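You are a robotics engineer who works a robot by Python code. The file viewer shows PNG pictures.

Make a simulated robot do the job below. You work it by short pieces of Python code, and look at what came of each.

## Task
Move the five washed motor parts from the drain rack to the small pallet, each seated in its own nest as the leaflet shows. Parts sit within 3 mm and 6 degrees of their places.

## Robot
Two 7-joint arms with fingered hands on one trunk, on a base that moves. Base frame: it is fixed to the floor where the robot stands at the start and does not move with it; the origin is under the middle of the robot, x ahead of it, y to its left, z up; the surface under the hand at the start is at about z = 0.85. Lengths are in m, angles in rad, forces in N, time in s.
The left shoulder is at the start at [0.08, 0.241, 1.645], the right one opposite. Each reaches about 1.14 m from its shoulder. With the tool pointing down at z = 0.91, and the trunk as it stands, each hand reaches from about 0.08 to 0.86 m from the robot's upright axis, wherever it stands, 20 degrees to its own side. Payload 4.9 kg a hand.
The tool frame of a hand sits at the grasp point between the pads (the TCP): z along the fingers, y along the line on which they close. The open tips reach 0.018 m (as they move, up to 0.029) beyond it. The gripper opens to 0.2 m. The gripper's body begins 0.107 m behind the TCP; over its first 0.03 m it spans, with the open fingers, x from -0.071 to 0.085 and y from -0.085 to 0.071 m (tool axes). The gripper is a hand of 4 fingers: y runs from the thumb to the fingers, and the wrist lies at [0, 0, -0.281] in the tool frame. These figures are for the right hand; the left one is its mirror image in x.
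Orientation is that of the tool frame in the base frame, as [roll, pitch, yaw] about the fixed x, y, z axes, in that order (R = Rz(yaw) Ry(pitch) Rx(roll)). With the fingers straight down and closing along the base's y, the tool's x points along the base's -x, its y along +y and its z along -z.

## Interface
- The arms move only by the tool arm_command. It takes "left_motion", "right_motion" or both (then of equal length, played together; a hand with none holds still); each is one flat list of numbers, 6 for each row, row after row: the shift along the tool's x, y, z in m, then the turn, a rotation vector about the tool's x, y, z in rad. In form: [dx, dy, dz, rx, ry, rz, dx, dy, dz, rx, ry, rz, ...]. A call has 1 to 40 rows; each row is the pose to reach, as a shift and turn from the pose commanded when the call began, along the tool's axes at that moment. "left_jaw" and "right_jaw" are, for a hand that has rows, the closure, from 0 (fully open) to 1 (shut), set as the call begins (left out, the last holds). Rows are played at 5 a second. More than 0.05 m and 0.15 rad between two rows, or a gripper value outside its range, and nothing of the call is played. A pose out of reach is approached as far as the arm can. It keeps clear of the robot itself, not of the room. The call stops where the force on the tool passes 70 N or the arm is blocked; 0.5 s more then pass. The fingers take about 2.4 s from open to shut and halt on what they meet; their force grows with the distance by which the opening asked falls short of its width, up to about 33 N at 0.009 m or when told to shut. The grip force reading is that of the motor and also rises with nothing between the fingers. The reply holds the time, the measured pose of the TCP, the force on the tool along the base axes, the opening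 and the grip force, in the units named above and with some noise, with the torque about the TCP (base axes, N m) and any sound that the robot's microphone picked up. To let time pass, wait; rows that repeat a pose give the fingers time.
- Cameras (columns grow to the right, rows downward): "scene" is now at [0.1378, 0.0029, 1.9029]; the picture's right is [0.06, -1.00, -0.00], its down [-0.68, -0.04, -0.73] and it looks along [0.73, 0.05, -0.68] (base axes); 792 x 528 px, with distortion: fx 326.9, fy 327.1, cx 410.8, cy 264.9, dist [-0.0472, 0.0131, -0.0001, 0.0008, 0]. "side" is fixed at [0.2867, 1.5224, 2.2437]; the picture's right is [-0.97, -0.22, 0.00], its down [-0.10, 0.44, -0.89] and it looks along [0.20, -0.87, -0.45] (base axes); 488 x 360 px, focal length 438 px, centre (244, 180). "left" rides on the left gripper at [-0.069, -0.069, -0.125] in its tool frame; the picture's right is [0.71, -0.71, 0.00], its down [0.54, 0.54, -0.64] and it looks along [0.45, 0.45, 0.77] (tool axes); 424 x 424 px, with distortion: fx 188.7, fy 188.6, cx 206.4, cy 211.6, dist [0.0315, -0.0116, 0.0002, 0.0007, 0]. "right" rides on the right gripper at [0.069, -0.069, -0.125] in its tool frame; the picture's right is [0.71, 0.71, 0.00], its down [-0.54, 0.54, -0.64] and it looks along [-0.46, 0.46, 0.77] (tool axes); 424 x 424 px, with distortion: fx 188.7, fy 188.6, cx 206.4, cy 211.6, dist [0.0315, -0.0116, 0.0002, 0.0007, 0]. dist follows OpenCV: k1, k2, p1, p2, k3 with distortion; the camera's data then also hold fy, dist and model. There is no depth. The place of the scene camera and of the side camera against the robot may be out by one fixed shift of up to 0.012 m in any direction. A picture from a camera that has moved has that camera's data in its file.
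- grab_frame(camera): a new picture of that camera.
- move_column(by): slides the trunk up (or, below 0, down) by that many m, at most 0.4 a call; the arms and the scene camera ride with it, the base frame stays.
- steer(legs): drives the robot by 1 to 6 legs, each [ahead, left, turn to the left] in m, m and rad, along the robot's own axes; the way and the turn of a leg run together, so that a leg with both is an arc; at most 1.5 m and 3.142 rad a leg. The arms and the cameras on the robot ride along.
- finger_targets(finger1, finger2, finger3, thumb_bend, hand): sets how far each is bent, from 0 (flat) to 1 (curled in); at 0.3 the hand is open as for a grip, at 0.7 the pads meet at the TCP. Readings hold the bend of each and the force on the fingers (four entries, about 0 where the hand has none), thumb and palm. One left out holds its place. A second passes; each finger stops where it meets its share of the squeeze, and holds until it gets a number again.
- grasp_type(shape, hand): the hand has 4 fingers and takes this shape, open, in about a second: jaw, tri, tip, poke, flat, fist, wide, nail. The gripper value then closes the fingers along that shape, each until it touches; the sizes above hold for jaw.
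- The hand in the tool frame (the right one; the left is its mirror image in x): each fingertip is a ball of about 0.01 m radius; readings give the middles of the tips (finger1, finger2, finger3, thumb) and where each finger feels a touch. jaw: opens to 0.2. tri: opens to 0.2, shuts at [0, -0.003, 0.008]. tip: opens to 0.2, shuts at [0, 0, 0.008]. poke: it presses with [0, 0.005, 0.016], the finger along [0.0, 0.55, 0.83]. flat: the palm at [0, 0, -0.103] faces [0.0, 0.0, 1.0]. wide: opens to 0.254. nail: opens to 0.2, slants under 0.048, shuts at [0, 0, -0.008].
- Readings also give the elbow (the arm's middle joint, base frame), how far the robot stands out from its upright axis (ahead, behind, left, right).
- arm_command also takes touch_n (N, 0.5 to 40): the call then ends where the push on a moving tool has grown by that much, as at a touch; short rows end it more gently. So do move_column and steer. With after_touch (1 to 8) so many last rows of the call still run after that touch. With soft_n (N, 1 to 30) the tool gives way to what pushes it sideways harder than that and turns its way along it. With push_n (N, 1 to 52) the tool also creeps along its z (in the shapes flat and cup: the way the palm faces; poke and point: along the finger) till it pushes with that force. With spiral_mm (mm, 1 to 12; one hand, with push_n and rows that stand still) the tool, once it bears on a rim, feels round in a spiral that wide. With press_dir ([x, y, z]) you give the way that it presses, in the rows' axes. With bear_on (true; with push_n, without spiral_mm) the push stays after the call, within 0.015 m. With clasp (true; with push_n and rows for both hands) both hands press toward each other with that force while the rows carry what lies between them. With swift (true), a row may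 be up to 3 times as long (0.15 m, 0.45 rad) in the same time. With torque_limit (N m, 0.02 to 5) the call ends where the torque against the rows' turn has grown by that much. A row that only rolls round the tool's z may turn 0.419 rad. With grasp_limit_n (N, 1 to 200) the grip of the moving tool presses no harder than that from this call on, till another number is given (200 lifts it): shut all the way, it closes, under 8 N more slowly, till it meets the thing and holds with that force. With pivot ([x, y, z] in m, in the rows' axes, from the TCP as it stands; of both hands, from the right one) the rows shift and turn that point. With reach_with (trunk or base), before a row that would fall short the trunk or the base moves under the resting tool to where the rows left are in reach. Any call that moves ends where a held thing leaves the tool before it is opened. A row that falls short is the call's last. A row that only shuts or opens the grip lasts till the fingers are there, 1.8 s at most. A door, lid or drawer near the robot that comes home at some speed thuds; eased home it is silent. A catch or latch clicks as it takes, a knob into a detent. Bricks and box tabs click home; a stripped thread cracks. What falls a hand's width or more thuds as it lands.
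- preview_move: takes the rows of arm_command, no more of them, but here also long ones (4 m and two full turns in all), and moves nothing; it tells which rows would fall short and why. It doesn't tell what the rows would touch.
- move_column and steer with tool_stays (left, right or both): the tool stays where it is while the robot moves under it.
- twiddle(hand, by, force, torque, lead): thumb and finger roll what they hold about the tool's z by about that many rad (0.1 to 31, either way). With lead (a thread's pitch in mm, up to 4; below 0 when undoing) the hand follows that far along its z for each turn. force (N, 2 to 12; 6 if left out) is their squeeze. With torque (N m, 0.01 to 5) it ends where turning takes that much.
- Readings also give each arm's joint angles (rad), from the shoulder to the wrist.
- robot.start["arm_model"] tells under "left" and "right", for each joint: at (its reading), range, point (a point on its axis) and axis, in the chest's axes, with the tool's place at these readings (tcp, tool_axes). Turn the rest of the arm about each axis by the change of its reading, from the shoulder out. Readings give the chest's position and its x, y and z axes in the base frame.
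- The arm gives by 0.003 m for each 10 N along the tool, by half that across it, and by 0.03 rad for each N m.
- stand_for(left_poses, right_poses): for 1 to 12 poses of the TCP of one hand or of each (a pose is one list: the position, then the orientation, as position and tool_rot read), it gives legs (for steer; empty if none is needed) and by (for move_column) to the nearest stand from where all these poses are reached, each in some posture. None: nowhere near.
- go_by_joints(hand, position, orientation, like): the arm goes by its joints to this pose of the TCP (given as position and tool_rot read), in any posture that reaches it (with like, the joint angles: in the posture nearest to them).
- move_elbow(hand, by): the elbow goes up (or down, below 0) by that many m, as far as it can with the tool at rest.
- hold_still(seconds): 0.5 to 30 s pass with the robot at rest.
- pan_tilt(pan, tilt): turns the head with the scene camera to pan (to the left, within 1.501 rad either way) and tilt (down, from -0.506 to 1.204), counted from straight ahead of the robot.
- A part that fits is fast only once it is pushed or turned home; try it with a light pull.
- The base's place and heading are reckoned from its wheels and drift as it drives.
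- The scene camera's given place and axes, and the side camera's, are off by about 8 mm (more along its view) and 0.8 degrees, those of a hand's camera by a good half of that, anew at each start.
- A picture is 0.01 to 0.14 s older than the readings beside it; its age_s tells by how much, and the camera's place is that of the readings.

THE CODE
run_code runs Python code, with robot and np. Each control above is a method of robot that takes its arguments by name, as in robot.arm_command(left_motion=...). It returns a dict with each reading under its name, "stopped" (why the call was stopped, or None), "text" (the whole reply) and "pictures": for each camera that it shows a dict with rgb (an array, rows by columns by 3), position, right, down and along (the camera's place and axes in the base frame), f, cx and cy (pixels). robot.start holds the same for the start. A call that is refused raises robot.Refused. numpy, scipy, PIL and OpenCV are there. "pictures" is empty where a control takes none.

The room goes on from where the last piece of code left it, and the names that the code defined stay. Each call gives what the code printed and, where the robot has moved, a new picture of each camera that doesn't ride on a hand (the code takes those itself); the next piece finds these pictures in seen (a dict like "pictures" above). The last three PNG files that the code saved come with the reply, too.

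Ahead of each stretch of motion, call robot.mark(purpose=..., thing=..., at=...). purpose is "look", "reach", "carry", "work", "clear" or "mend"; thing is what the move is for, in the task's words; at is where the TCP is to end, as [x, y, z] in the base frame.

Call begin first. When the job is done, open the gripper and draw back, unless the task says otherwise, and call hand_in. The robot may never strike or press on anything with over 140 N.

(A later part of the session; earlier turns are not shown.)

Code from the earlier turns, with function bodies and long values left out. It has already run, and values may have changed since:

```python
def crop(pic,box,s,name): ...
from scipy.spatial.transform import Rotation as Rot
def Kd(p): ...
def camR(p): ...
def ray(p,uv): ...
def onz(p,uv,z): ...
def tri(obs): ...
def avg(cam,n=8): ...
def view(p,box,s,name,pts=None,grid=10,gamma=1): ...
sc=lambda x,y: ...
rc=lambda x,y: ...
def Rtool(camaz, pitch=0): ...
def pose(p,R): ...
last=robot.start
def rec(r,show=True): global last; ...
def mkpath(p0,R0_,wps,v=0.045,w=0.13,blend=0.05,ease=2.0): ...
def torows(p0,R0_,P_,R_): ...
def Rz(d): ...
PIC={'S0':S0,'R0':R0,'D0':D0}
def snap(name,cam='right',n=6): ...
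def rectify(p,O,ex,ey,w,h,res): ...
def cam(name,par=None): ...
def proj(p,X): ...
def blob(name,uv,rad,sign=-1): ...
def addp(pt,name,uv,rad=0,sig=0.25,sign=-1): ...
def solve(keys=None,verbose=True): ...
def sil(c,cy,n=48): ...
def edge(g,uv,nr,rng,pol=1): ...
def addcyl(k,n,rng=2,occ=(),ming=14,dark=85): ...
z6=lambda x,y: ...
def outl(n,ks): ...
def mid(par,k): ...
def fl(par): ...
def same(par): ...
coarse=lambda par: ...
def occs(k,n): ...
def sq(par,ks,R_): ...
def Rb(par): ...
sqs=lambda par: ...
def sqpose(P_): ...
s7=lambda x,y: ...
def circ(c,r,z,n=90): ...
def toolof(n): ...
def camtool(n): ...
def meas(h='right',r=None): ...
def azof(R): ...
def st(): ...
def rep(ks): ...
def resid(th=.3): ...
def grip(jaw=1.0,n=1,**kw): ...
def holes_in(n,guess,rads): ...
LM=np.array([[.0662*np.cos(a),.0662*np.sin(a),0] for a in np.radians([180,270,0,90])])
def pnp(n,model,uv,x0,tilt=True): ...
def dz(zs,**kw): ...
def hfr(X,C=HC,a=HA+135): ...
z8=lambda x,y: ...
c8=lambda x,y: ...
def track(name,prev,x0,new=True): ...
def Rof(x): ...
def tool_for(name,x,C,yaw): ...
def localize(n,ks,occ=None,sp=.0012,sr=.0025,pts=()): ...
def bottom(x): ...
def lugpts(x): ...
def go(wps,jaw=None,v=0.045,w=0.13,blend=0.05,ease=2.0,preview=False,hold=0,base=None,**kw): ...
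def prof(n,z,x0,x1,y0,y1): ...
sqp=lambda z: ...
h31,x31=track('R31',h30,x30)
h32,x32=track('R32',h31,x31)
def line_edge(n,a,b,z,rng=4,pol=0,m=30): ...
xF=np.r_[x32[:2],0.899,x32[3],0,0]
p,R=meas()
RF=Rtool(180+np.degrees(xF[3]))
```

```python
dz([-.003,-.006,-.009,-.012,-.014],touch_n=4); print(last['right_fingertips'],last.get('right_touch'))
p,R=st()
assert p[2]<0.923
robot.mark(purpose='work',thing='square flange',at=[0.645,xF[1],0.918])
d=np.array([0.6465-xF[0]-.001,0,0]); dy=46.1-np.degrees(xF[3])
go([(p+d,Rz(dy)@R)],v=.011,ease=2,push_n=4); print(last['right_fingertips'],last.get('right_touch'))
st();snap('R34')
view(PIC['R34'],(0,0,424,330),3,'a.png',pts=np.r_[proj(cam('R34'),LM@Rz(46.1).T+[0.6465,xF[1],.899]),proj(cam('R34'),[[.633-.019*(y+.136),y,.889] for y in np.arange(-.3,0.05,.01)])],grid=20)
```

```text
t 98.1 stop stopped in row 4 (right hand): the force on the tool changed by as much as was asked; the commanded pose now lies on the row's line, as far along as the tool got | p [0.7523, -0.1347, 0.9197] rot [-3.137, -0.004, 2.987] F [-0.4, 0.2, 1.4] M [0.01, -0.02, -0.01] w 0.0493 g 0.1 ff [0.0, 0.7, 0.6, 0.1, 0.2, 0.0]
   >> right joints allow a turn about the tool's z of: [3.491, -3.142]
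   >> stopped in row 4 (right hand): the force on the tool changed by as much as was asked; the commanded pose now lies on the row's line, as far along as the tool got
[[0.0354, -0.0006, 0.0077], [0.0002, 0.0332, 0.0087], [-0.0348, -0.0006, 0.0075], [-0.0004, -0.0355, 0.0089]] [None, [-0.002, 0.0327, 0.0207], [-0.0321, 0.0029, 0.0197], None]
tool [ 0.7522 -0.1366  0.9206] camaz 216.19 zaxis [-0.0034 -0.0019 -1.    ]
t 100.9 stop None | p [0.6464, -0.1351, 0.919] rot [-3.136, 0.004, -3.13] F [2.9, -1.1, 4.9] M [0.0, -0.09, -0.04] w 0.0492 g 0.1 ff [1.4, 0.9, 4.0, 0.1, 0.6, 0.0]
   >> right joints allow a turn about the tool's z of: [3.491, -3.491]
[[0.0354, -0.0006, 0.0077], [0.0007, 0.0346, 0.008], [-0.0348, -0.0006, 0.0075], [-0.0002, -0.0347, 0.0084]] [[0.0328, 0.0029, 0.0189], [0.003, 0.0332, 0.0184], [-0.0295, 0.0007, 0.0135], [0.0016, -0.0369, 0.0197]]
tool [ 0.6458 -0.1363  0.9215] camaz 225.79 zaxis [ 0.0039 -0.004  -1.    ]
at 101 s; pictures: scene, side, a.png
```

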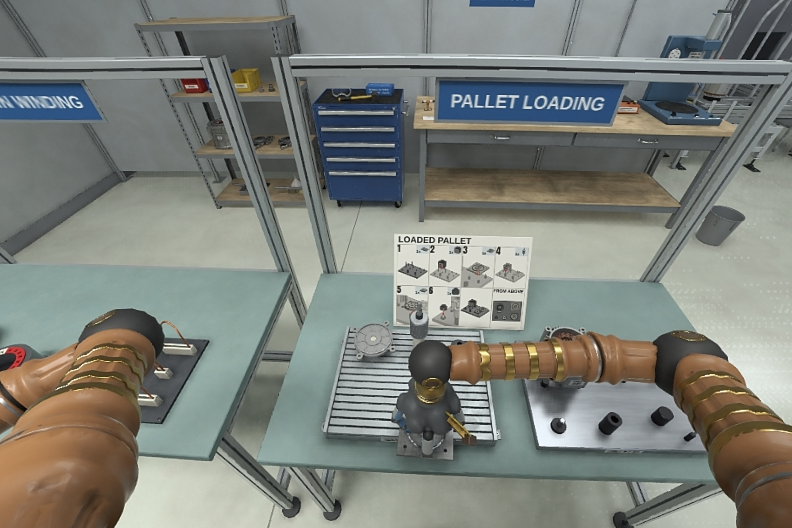

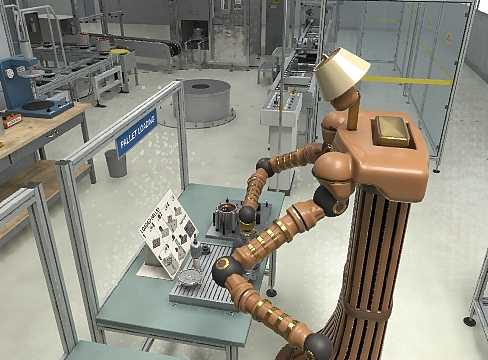

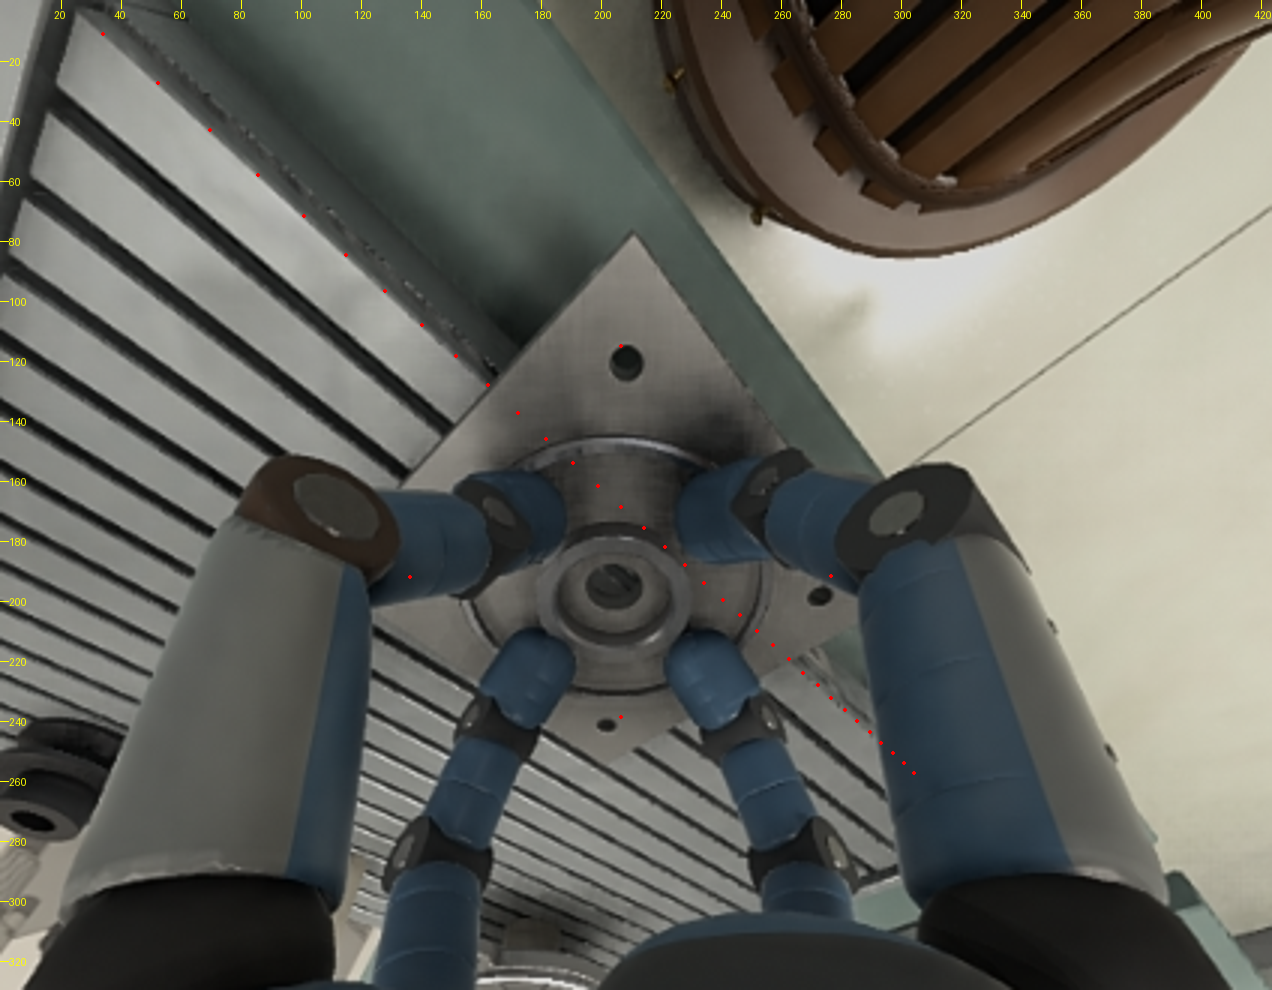

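```python
h=holes_in('R34',[(208,120.3),(201.3,241),(272.5,198)],[8,4,6])
xF,e=pnp('R34',LM[[0,2,3]],h,np.r_[.65,-.136,.899,.85,0,0],tilt=False);print(xF,e,np.degrees(xF[3]))
FA3=np.degrees(xF[3]); ux=np.array([np.cos(np.radians(FA3-45)),np.sin(np.radians(FA3-45)),0]); uy=np.array([-ux[1],ux[0],0])
xe=lambda y:.633-.019*(y+.136)
OFF=0.0
for s in (1,-1):
    q=xF[:3]+s*.073*uy; OFF=max(OFF,q[0]-xe(q[1])+0.011)
print('offset',OFF)
RG=Rot.from_rotvec(-uy*np.radians(3.3)).as_matrix()@Rtool(180+FA3); print(RG)
G=xF[:3]-OFF*ux; G[2]=0.9015
print(G)
```

```text
[ 0.6499 -0.1358  0.9008  0.7515  0.     -0.    ] 0.1428752563300577 43.05907717825472
offset 0.03180754629022596
[[-0.9978  0.0339  0.0575]
 [ 0.0338  0.9994 -0.0019]
 [-0.0576  0.     -0.9983]]
[ 0.6182 -0.1347  0.9015]
at 101 s; pictures: none, as the robot has not moved
```

```python
OFF=0.030; ux=np.array([1.,0,0]);uy=np.array([0,1.,0])
RG=Rot.from_rotvec(-uy*np.radians(3.3)).as_matrix()@Rtool(225.0)
G=xF[:3]-OFF*ux; G[2]=0.9015
robot.mark(purpose='reach',thing='square flange',at=G.tolist())
p,R=meas()
go([(p+[0,0,.017],None),([G[0]+.01,G[1],p[2]+.019],RG),([G[0],G[1],p[2]+.016],RG)],v=.015,ease=1,blend=.008)
def fing(f1,f2,f3,th):
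    r=rec(robot.finger_targets(finger1=f1,finger2=f2,finger3=f3,thumb_bend=th,hand='right'));print(r['right_fingertips'],r.get('right_touch'),r['right_bend']);return r
fing(0.53,0.41,0.295,0.415)
st();snap('R35')
view(PIC['R35'],(0,0,424,330),3,'a.png',pts=np.r_[proj(camtool('R35'),last['right_fingertips']),proj(cam('R35'),LM@Rof(xF).T+xF[:3])],grid=20)
```

```text
t 102.2 stop None | p [0.6189, -0.1339, 0.9352] rot [-3.141, 0.053, -3.136] F [-0.6, -0.6, -0.5] M [0.01, -0.01, -0.01] w 0.0488 g 0.0 ff [0.1, 0.0, 0.0, 0.0, 0.0, 0.0]
   >> right joints allow a turn about the tool's z of: [3.316, -3.665]
t 103.5 stop None | p [0.6189, -0.1339, 0.9353] rot [-3.141, 0.053, -3.136] F [-0.3, 1.3, 0.0] M [0.02, 0.0, -0.02] w 0.0819 g 0.0 ff [0.0, 0.0, 0.0, 0.0, 0.0, 0.1]
[[0.0528, 0.0001, 0.0085], [0.0, 0.0773, 0.0092], [-0.092, -0.0004, 0.011], [0.0002, -0.0823, 0.0097]] None [0.53, 0.43, 0.37, 0.42]
tool [ 0.6188 -0.1354  0.9363] camaz 225.27 zaxis [ 0.0519  0.0027 -0.9986]
at 103 s; pictures: scene, side, a.png
```

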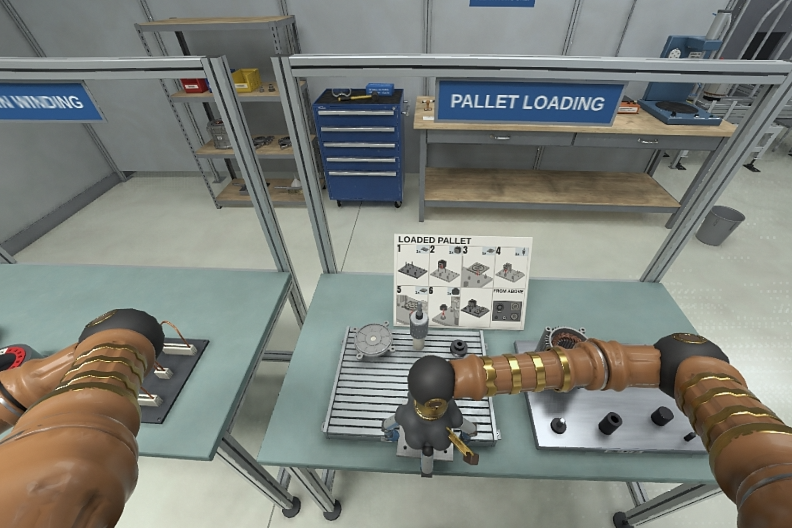

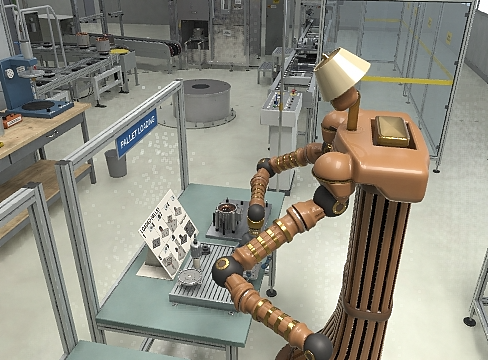

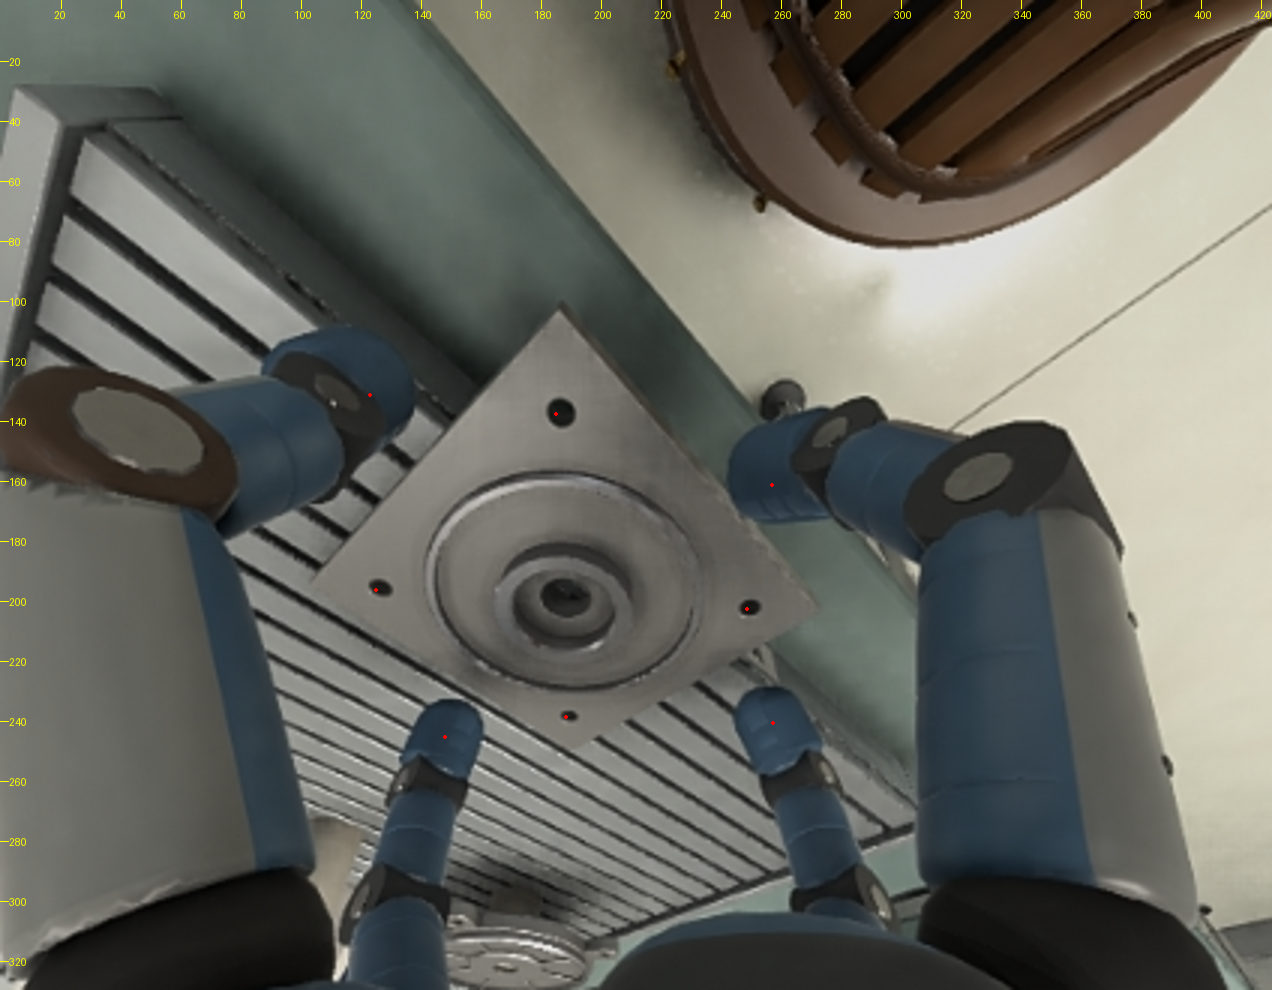

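```python
h35,xF=track('R35',proj(cam('R35'),LM@Rof(xF).T+xF[:3]),xF,False)
xF,e=pnp('R35',LM,h35,xF,tilt=False);print(xF)
p,R=meas()
go([([p[0],p[1],0.9215],None)],v=.005,ease=1)
print(last['right_fingertips'],last['right_bend'])
st();h36,x36=track('R36',proj(cam('R35'),LM@Rof(xF).T+xF[:3])+[[-1,4],[-6,6],[-2,7],[3,7]],xF)
tp,tR=toolof('R36');tips=np.array(last['right_fingertips'])@tR.T+tp
print('tips in plate frame',(tips-x36[:3])@Rz(np.degrees(x36[3])-45),'ahead of rack edge',[xe(t[1])-t[0] for t in tips])
view(PIC['R36'],(0,0,424,330),3,'a.png',pts=np.r_[proj(camtool('R36'),last['right_fingertips']),h36],grid=20)
```

```text
R35 [ 0.6492 -0.1347  0.8996  0.751   0.0037 -0.0017] err 0.06 in tool [-0.0284  0.0005  0.0383]
[ 0.649  -0.1347  0.8997  0.7505  0.     -0.    ]
t 104.6 stop None | p [0.6201, -0.1346, 0.9199] rot [-3.141, 0.053, -3.138] F [-1.1, 1.0, 0.1] M [-0.01, -0.01, -0.02] w 0.082 g 0.0 ff [0.1, 0.0, 0.0, 0.1, 0.0, 0.0]
   >> right joints allow a turn about the tool's z of: [3.491, -3.665]
[[0.0528, 0.0001, 0.0085], [0.0001, 0.0817, 0.0076], [-0.1103, 0.0004, 0.0071], [0.0002, -0.0823, 0.0097]] [0.53, 0.41, 0.29, 0.42]
tool [ 0.6183 -0.1358  0.9202] camaz 225.14 zaxis [ 0.0509  0.001  -0.9987]
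R36 [ 0.6482 -0.1351  0.8979  0.7501  0.0045 -0.0007] err 0.08 in tool [-0.0288  0.0006  0.0237]
tips in plate frame [[-0.0822 -0.0035  0.0111]
 [-0.0326  0.0799  0.0147]
 [ 0.0805  0.0028  0.0208]
 [-0.0265 -0.0839  0.0125]] ahead of rack edge [np.float64(0.06704184036719119), np.float64(0.013046678307919612), np.float64(-0.09578556765147739), np.float64(0.01586882505396059)]
at 105 s; pictures: scene, side, a.png
```

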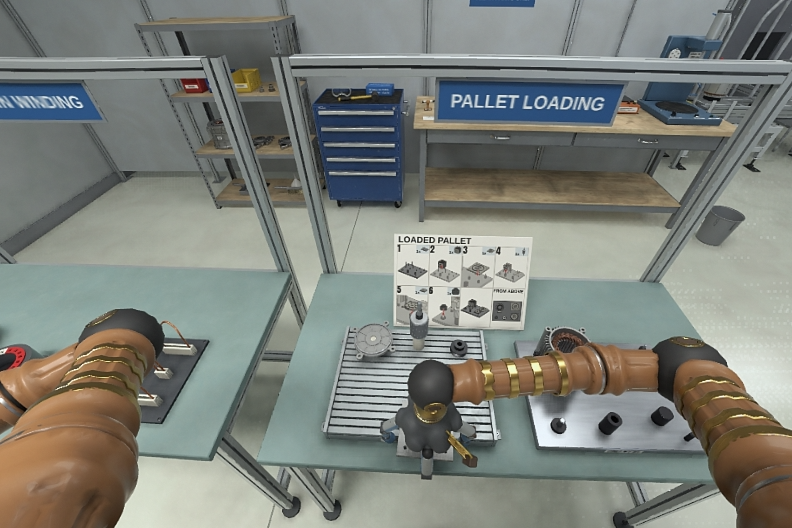

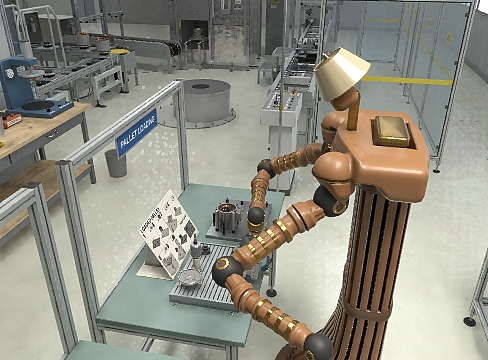

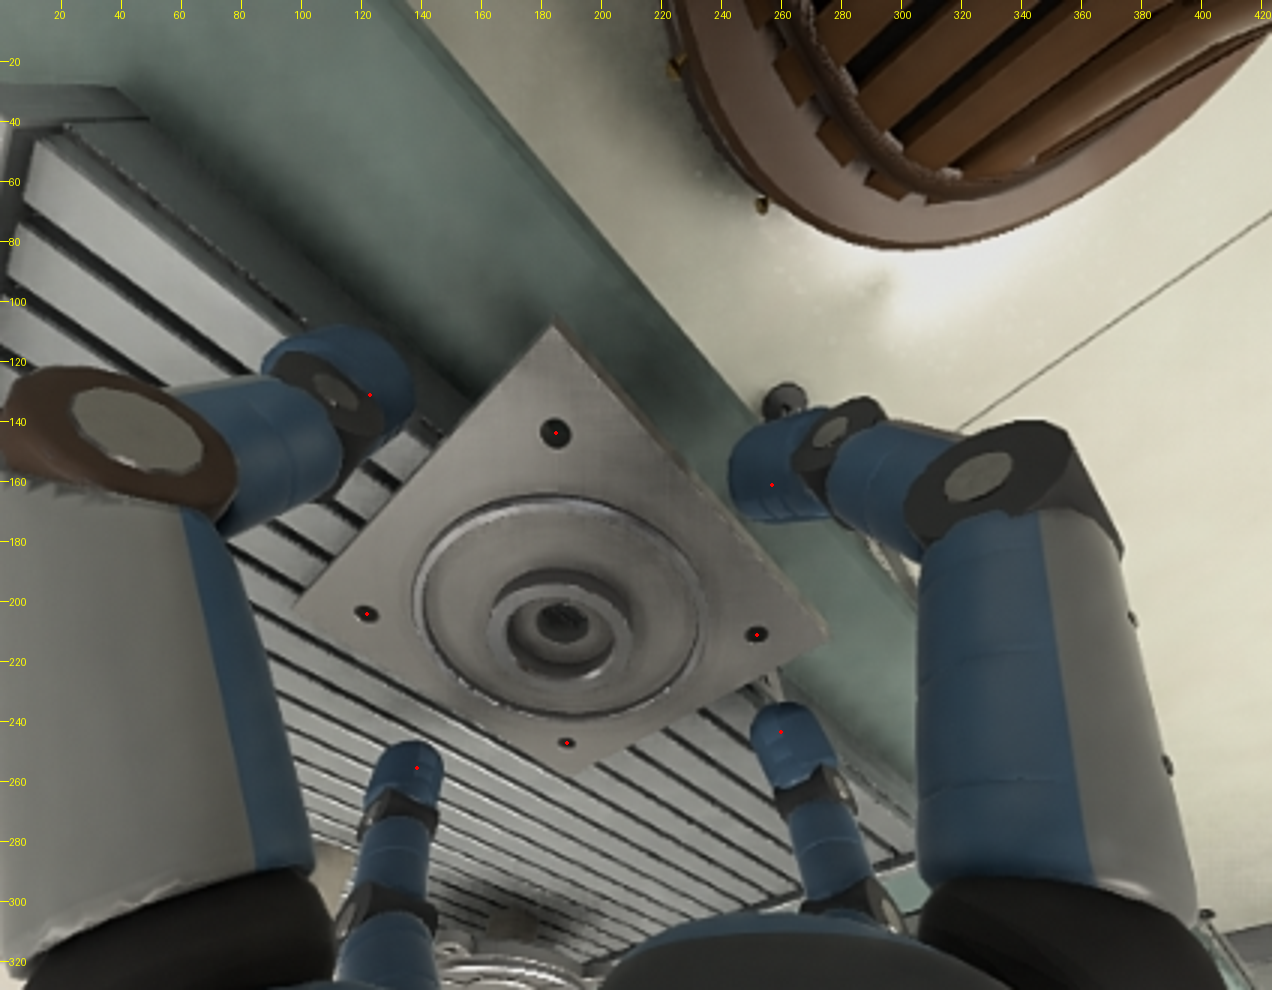

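```python
p,R=meas()
go([(p+[0,.0008,-.023],None)],v=.003,ease=0,touch_n=3); print(last['right_fingertips'],last.get('right_touch'))
st();snap('R37',n=3)
h37,x37=track('R37',proj(cam('R37'),LM@Rof(xF).T+np.r_[x36[:2],.899]),xF,False)
tp,tR=toolof('R37');tips=np.array(last['right_fingertips'])@tR.T+tp
print('tips in plate frame',(tips-x37[:3])@Rz(np.degrees(x37[3])-45))
```

```text
t 107.0 stop stopped in row 8 (right hand): the force on the tool changed by as much as was asked; the commanded pose now lies on the row's line, as far along as the tool got | p [0.6193, -0.1339, 0.8996] rot [3.14, 0.06, -3.14] F [0.4, -1.0, 2.1] M [-0.01, -0.25, -0.08] w 0.082 g 1.5 ff [0.0, 0.0, 2.2, 0.0, 0.0, 0.0]
   >> right joints allow a turn about the tool's z of: [3.665, -3.665]
   >> stopped in row 8 (right hand): the force on the tool changed by as much as was asked; the commanded pose now lies on the row's line, as far along as the tool got
[[0.0528, 0.0001, 0.0085], [0.0001, 0.0817, 0.0076], [-0.1107, 0.0003, 0.008], [0.0002, -0.0823, 0.0097]] [None, None, [-0.1111, 0.0013, 0.0155], None]
tool [ 0.6184 -0.1351  0.8991] camaz 225.11 zaxis [ 0.0612  0.0003 -0.9981]
R37 [ 0.6486 -0.1353  0.8977  0.7512  0.0051 -0.0034] err 0.08 in tool [-0.0301 -0.0003  0.0033]
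tips in plate frame [[-0.0824 -0.0025 -0.0103]
 [-0.0328  0.0809 -0.0061]
 [ 0.0806  0.0034  0.0002]
 [-0.027  -0.083  -0.0083]]
at 107 s; pictures: scene, side
```

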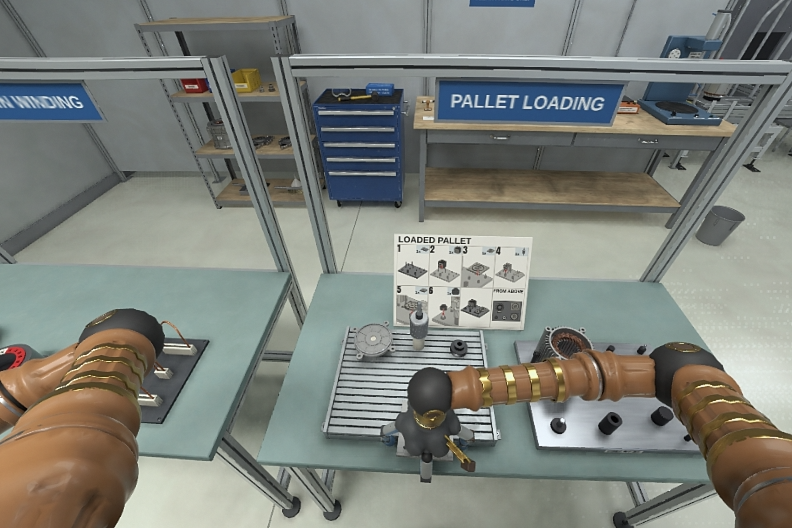

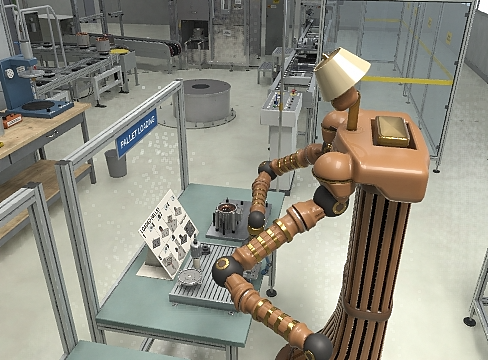

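```python
p,R=meas()
go([(p+[0,0,.0025],Rot.from_rotvec([0,.007,0]).as_matrix()@R)],ease=0,grasp_limit_n=20)
fing(0.64,0.52,0.40,0.53)
st();snap('R38',n=3)
h38,x38=track('R38',h37,x37,False)
tp,tR=toolof('R38');tips=np.array(last['right_fingertips'])@tR.T+tp
print('tips in plate frame',(tips-x38[:3])@Rz(np.degrees(x38[3])-45))
view(PIC['R38'],(0,0,424,330),3,'a.png',pts=np.r_[proj(camtool('R38'),last['right_fingertips']),h38],grid=20)
```

```text
t 108.5 stop None | p [0.6198, -0.134, 0.9017] rot [3.141, 0.047, -3.138] F [0.8, 0.7, 2.0] M [0.01, -0.24, 0.01] w 0.082 g 1.2 ff [0.0, 0.0, 2.0, 0.0, 0.0, 0.0]
   >> right joints allow a turn about the tool's z of: [3.665, -3.665]
t 109.7 stop None | p [0.6186, -0.1351, 0.9013] rot [3.14, 0.045, -3.141] F [-0.5, -1.5, 0.5] M [0.12, -0.15, -0.09] w 0.0592 g 13.5 ff [2.2, 11.1, 1.3, 0.0, 12.9, 0.1]
[[0.0441, 0.0015, 0.0131], [-0.0004, 0.0836, 0.0083], [-0.1097, -0.0003, 0.0067], [0.0, -0.0602, 0.0084]] [[0.0355, 0.0, 0.0093], [0.0005, 0.0772, 0.0084], [-0.1094, -0.0017, 0.0152], [0.0003, -0.0529, 0.008]] [0.55, 0.4, 0.3, 0.5]
tool [ 0.6185 -0.1357  0.9015] camaz 225.01 zaxis [ 0.0451  0.0016 -0.999 ]
R38 [ 0.6491 -0.1263  0.8987  0.7477  0.0098 -0.0036] err 0.02 in tool [-0.0305  0.0095  0.0042]
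tips in plate frame [[-0.0737 -0.0107 -0.0123]
 [-0.0326  0.073  -0.0054]
 [ 0.0796 -0.0068  0.001 ]
 [-0.0276 -0.0708 -0.0057]]
at 110 s; pictures: scene, side, a.png
```

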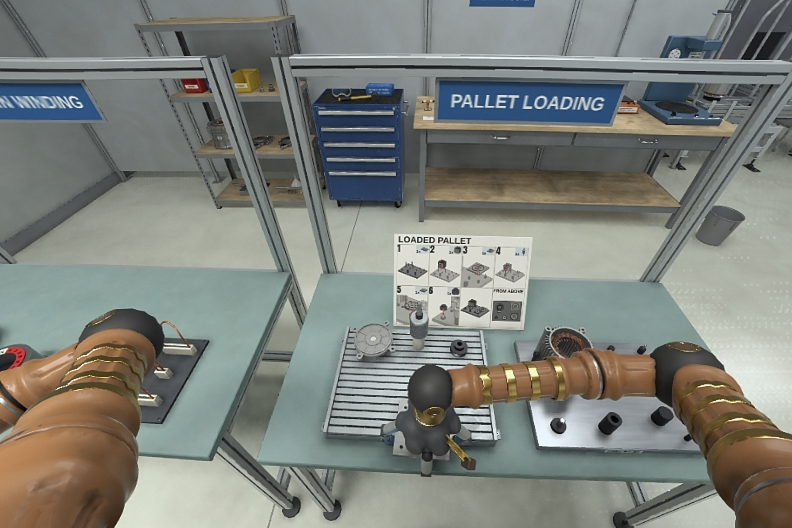

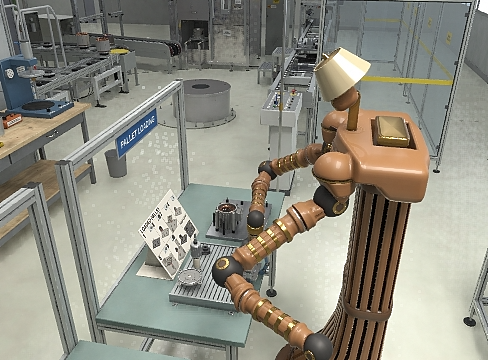

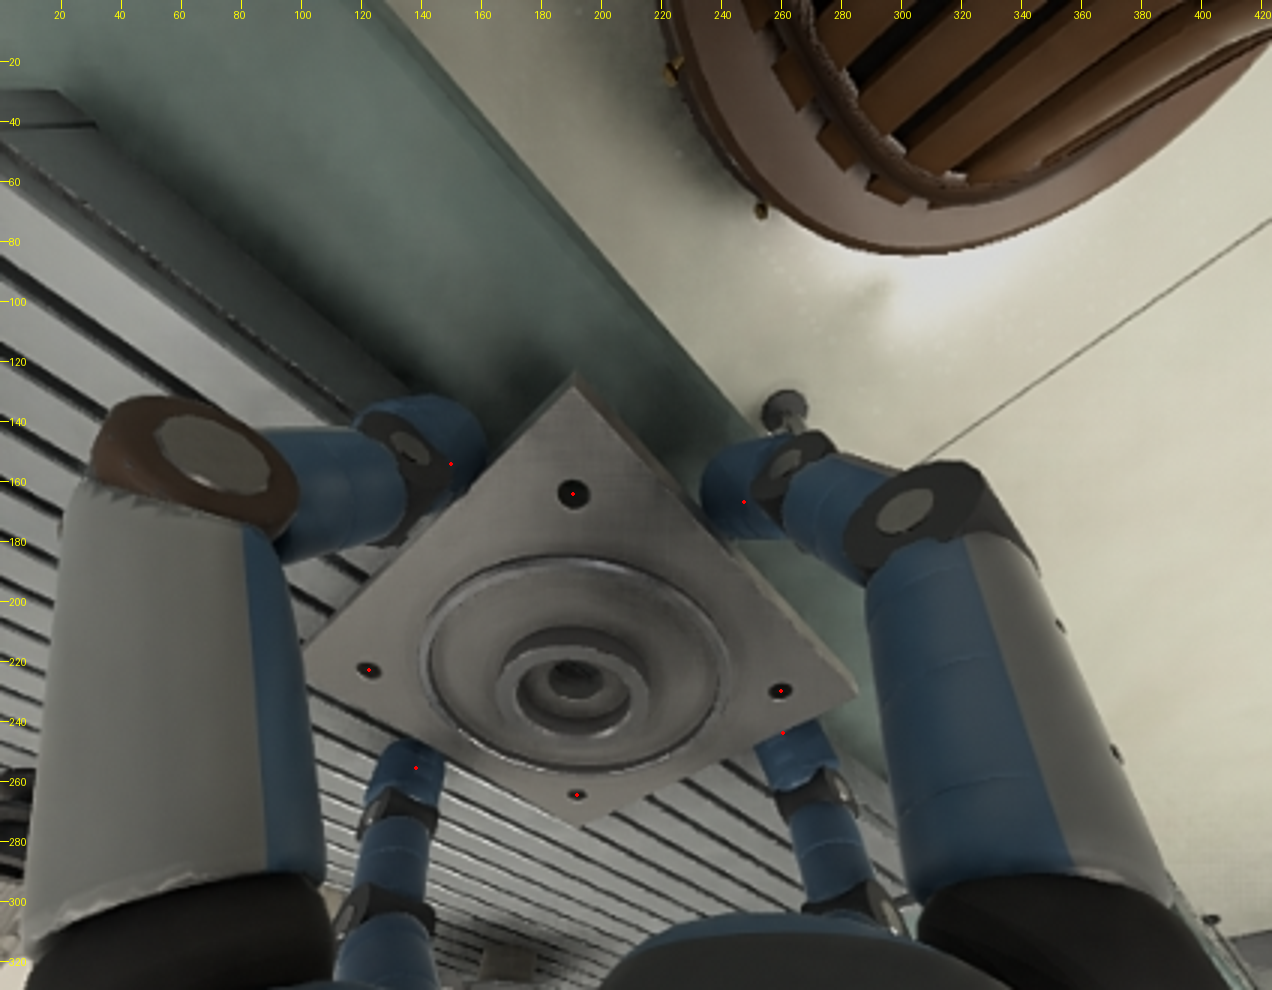

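```python
r=rec(robot.finger_targets(finger3=0.42,hand='right'));print(r['right_fingertips'],r.get('right_touch'),r['right_bend'])
st();snap('R39',n=3)
h39,x39=track('R39',h38,x38,False)
tp,tR=toolof('R39');tips=np.array(last['right_fingertips'])@tR.T+tp
print('tips in plate frame',(tips-x39[:3])@Rz(np.degrees(x39[3])-45))
```

```text
t 110.5 stop None | p [0.6189, -0.1348, 0.9016] rot [-3.14, 0.052, -3.141] F [-0.1, -0.7, -0.2] M [0.11, -0.37, -0.07] w 0.0551 g 14.9 ff [2.0, 11.3, 2.8, 0.0, 13.0, 0.1]
[[0.0442, 0.001, 0.0127], [0.0007, 0.0899, 0.0073], [-0.1055, 0.0, 0.0075], [-0.0007, -0.0544, 0.0092]] [[0.0363, -0.0001, 0.0087], [0.0008, 0.0833, 0.0074], [-0.1083, 0.0014, 0.0167], [0.0005, -0.0474, 0.0082]] [0.55, 0.38, 0.32, 0.53]
tool [ 0.6185 -0.1358  0.9021] camaz 225.03 zaxis [ 0.0518 -0.0027 -0.9987]
R39 [ 0.6489 -0.121   0.899   0.7544  0.0091 -0.0001] err 0.06 in tool [-0.0302  0.0149  0.0046]
tips in plate frame [[-0.0735 -0.0162 -0.0119]
 [-0.0331  0.074  -0.0045]
 [ 0.0757 -0.0125  0.001 ]
 [-0.0271 -0.0702 -0.0059]]
at 111 s; pictures: scene, side
```

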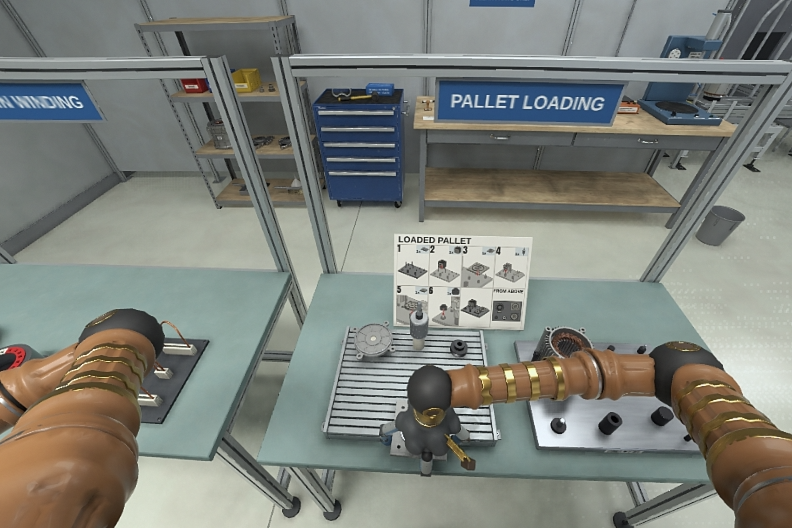

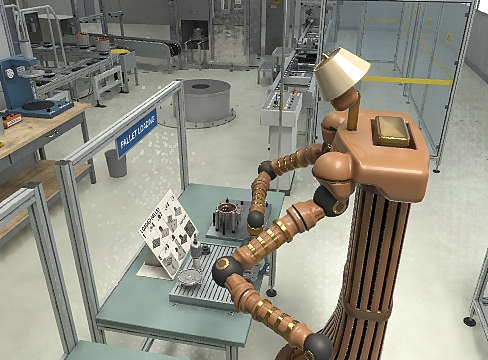

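```python
rec(robot.arm_command(right_motion=[0.]*6,grasp_limit_n=200))
r=rec(robot.finger_targets(finger1=0.60,finger3=0.42,hand='right'));print(r['right_fingertips'],r.get('right_touch'),r['right_bend'])
def tipsrel(n,h,x):
    st();snap(n,n=3);h,x=track(n,h,x,False)
    tp,tR=toolof(n);tips=np.array(last['right_fingertips'])@tR.T+tp
    print('tips in plate frame',((tips-x[:3])@Rof(x)@Rz(-45)));return h,x
h40,x40=tipsrel('R40',h39,x39)
```

```text
t 111.2 stop None | p [0.6187, -0.1346, 0.9014] rot [3.14, 0.046, -3.139] F [-0.9, -0.4, 0.2] M [0.11, -0.33, 0.12] w 0.0567 g 8.3 ff [1.7, 6.7, 2.7, 0.0, 5.6, 0.1]
   >> right joints allow a turn about the tool's z of: [3.665, -3.665]
t 112.2 stop None | p [0.6199, -0.1353, 0.9014] rot [-3.141, 0.053, 3.141] F [0.8, -0.4, 0.6] M [0.04, -0.46, -0.03] w 0.0532 g 15.8 ff [3.8, 10.7, 4.5, 0.1, 12.5, 0.0]
[[0.0433, 0.0015, 0.0106], [0.0, 0.0926, 0.0069], [-0.103, -0.0003, 0.0081], [0.0005, -0.0515, 0.0073]] [[0.0362, 0.0018, 0.0084], [0.0001, 0.0854, 0.0064], [-0.1061, -0.0001, 0.0153], [-0.0003, -0.0453, 0.0068]] [0.56, 0.37, 0.33, 0.53]
tool [ 0.6191 -0.1348  0.9021] camaz 225.18 zaxis [ 0.0547  0.0007 -0.9985]
R40 [ 0.6499 -0.1155  0.9002  0.7564 -0.005   0.001 ] err 0.07 in tool [-0.0307  0.0193  0.0036]
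tips in plate frame [[-0.0729 -0.02   -0.0112]
 [-0.0328  0.0724 -0.0046]
 [ 0.073  -0.0173 -0.0006]
 [-0.0287 -0.0717 -0.0058]]
at 112 s; pictures: scene, side
```

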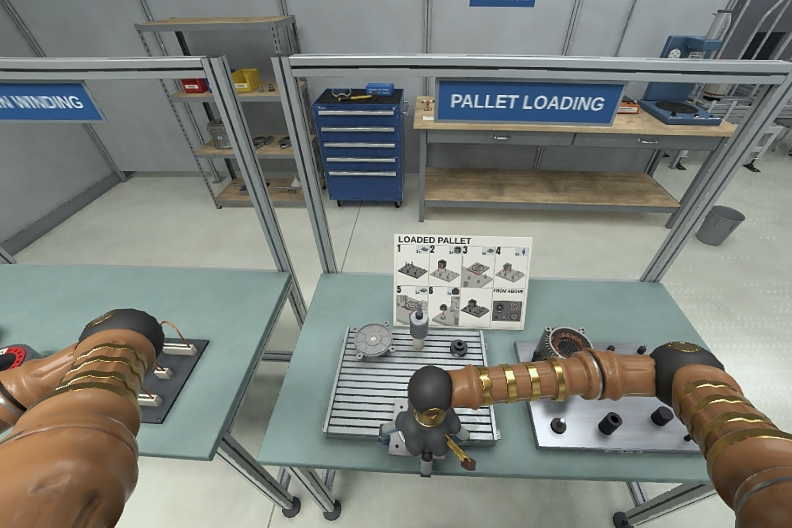

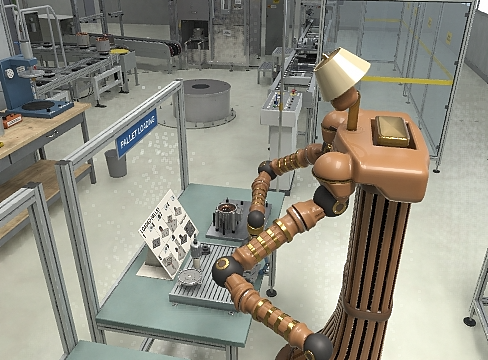

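```python
r=rec(robot.hold_still(seconds=1.2));print(r['right_fingertips'],r.get('right_touch'),r['right_bend'])
h41,x41=tipsrel('R41',h40,x40)
view(PIC['R41'],(0,0,424,330),3,'a.png',pts=np.r_[proj(camtool('R41'),last['right_fingertips']),h41],grid=20)
```

```text
t 113.4 stop None | p [0.6198, -0.1353, 0.9014] rot [3.141, 0.053, 3.141] F [1.6, -0.9, 2.3] M [0.05, -0.46, -0.05] w 0.0531 g 15.9 ff [3.7, 10.9, 4.4, 0.0, 12.5, 0.1]
[[0.0433, 0.0015, 0.0106], [0.0, 0.0926, 0.0069], [-0.103, -0.0003, 0.0081], [0.0005, -0.0515, 0.0073]] [[0.0354, 0.0014, 0.0076], [-0.0003, 0.0862, 0.0064], [-0.1074, 0.0001, 0.016], [0.0006, -0.0438, 0.0073]] [0.56, 0.37, 0.33, 0.53]
tool [ 0.6189 -0.1349  0.9021] camaz 225.19 zaxis [ 0.0545  0.0013 -0.9985]
R41 [ 0.6498 -0.1153  0.9002  0.7557 -0.0076  0.001 ] err 0.09 in tool [-0.0308  0.0195  0.0036]
tips in plate frame [[-0.073  -0.0202 -0.0113]
 [-0.0329  0.0721 -0.0044]
 [ 0.0729 -0.0174 -0.0007]
 [-0.0288 -0.0719 -0.0061]]
at 113 s; pictures: scene, side, a.png
```

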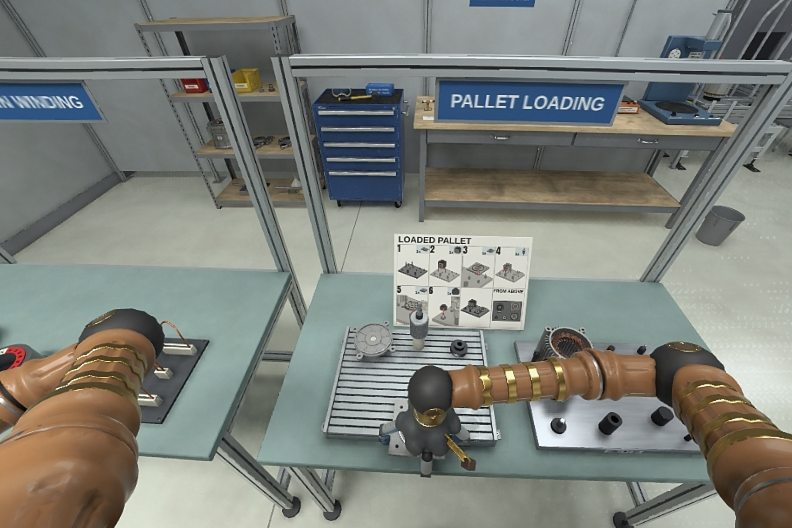

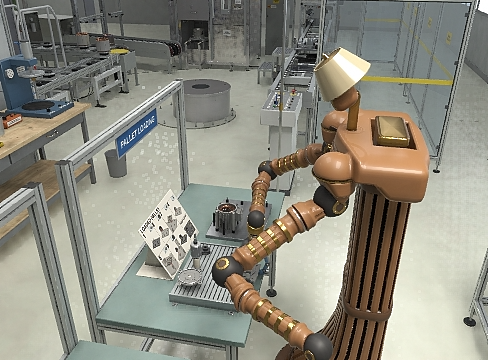

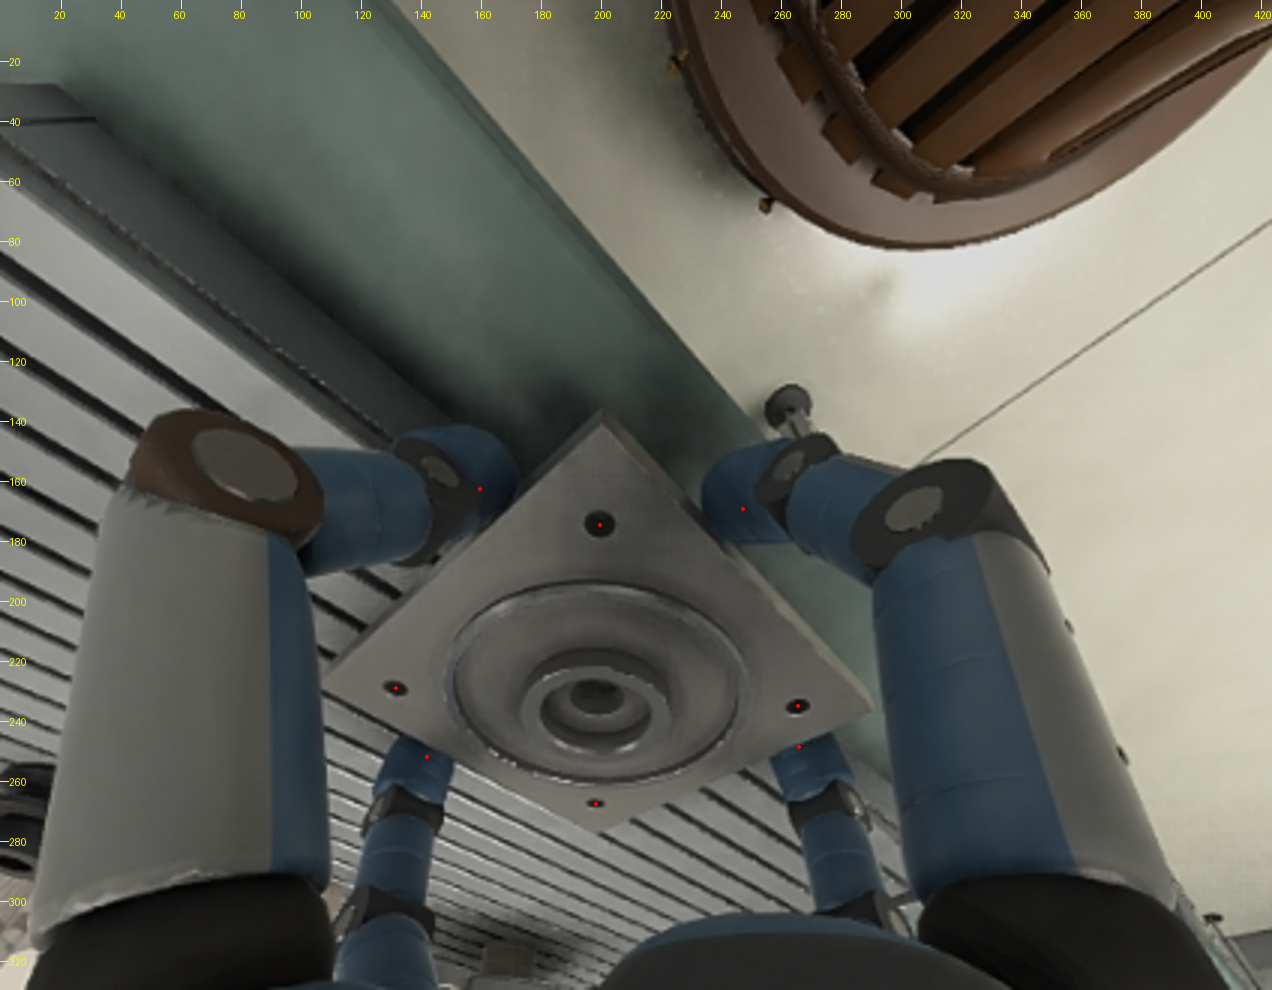

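```python
r=grip(1.0,grasp_limit_n=20);print(r['right_fingertips'],r.get('right_touch'),r['right_bend'])
st();snap('R42',n=3)
view(PIC['R42'],(0,0,424,330),3,'a.png',pts=np.r_[proj(camtool('R42'),last['right_fingertips']),h41],grid=20)
```

```text
t 114.3 stop None | p [0.62, -0.1351, 0.9017] rot [3.138, 0.054, -3.139] F [1.8, 0.2, 2.3] M [0.1, -0.55, 0.05] w 0.1091 g 20.0 ff [19.9, 19.8, 20.0, 0.0, 19.2, 0.0]
   >> right joints allow a turn about the tool's z of: [3.665, -3.665]
[[0.0399, 0.0012, 0.0096], [-0.0006, 0.0907, 0.0066], [-0.1019, -0.0012, 0.0081], [0.0003, -0.0515, 0.0085]] [[0.0352, 0.0007, 0.0067], [-0.0003, 0.0851, 0.0063], [-0.0983, -0.0001, 0.0084], [-0.0003, -0.0453, 0.0078]] [0.57, 0.38, 0.33, 0.53]
tool [ 0.6197 -0.1355  0.9013] camaz 225.24 zaxis [ 0.056   0.0034 -0.9984]
at 114 s; pictures: scene, side, a.png
```

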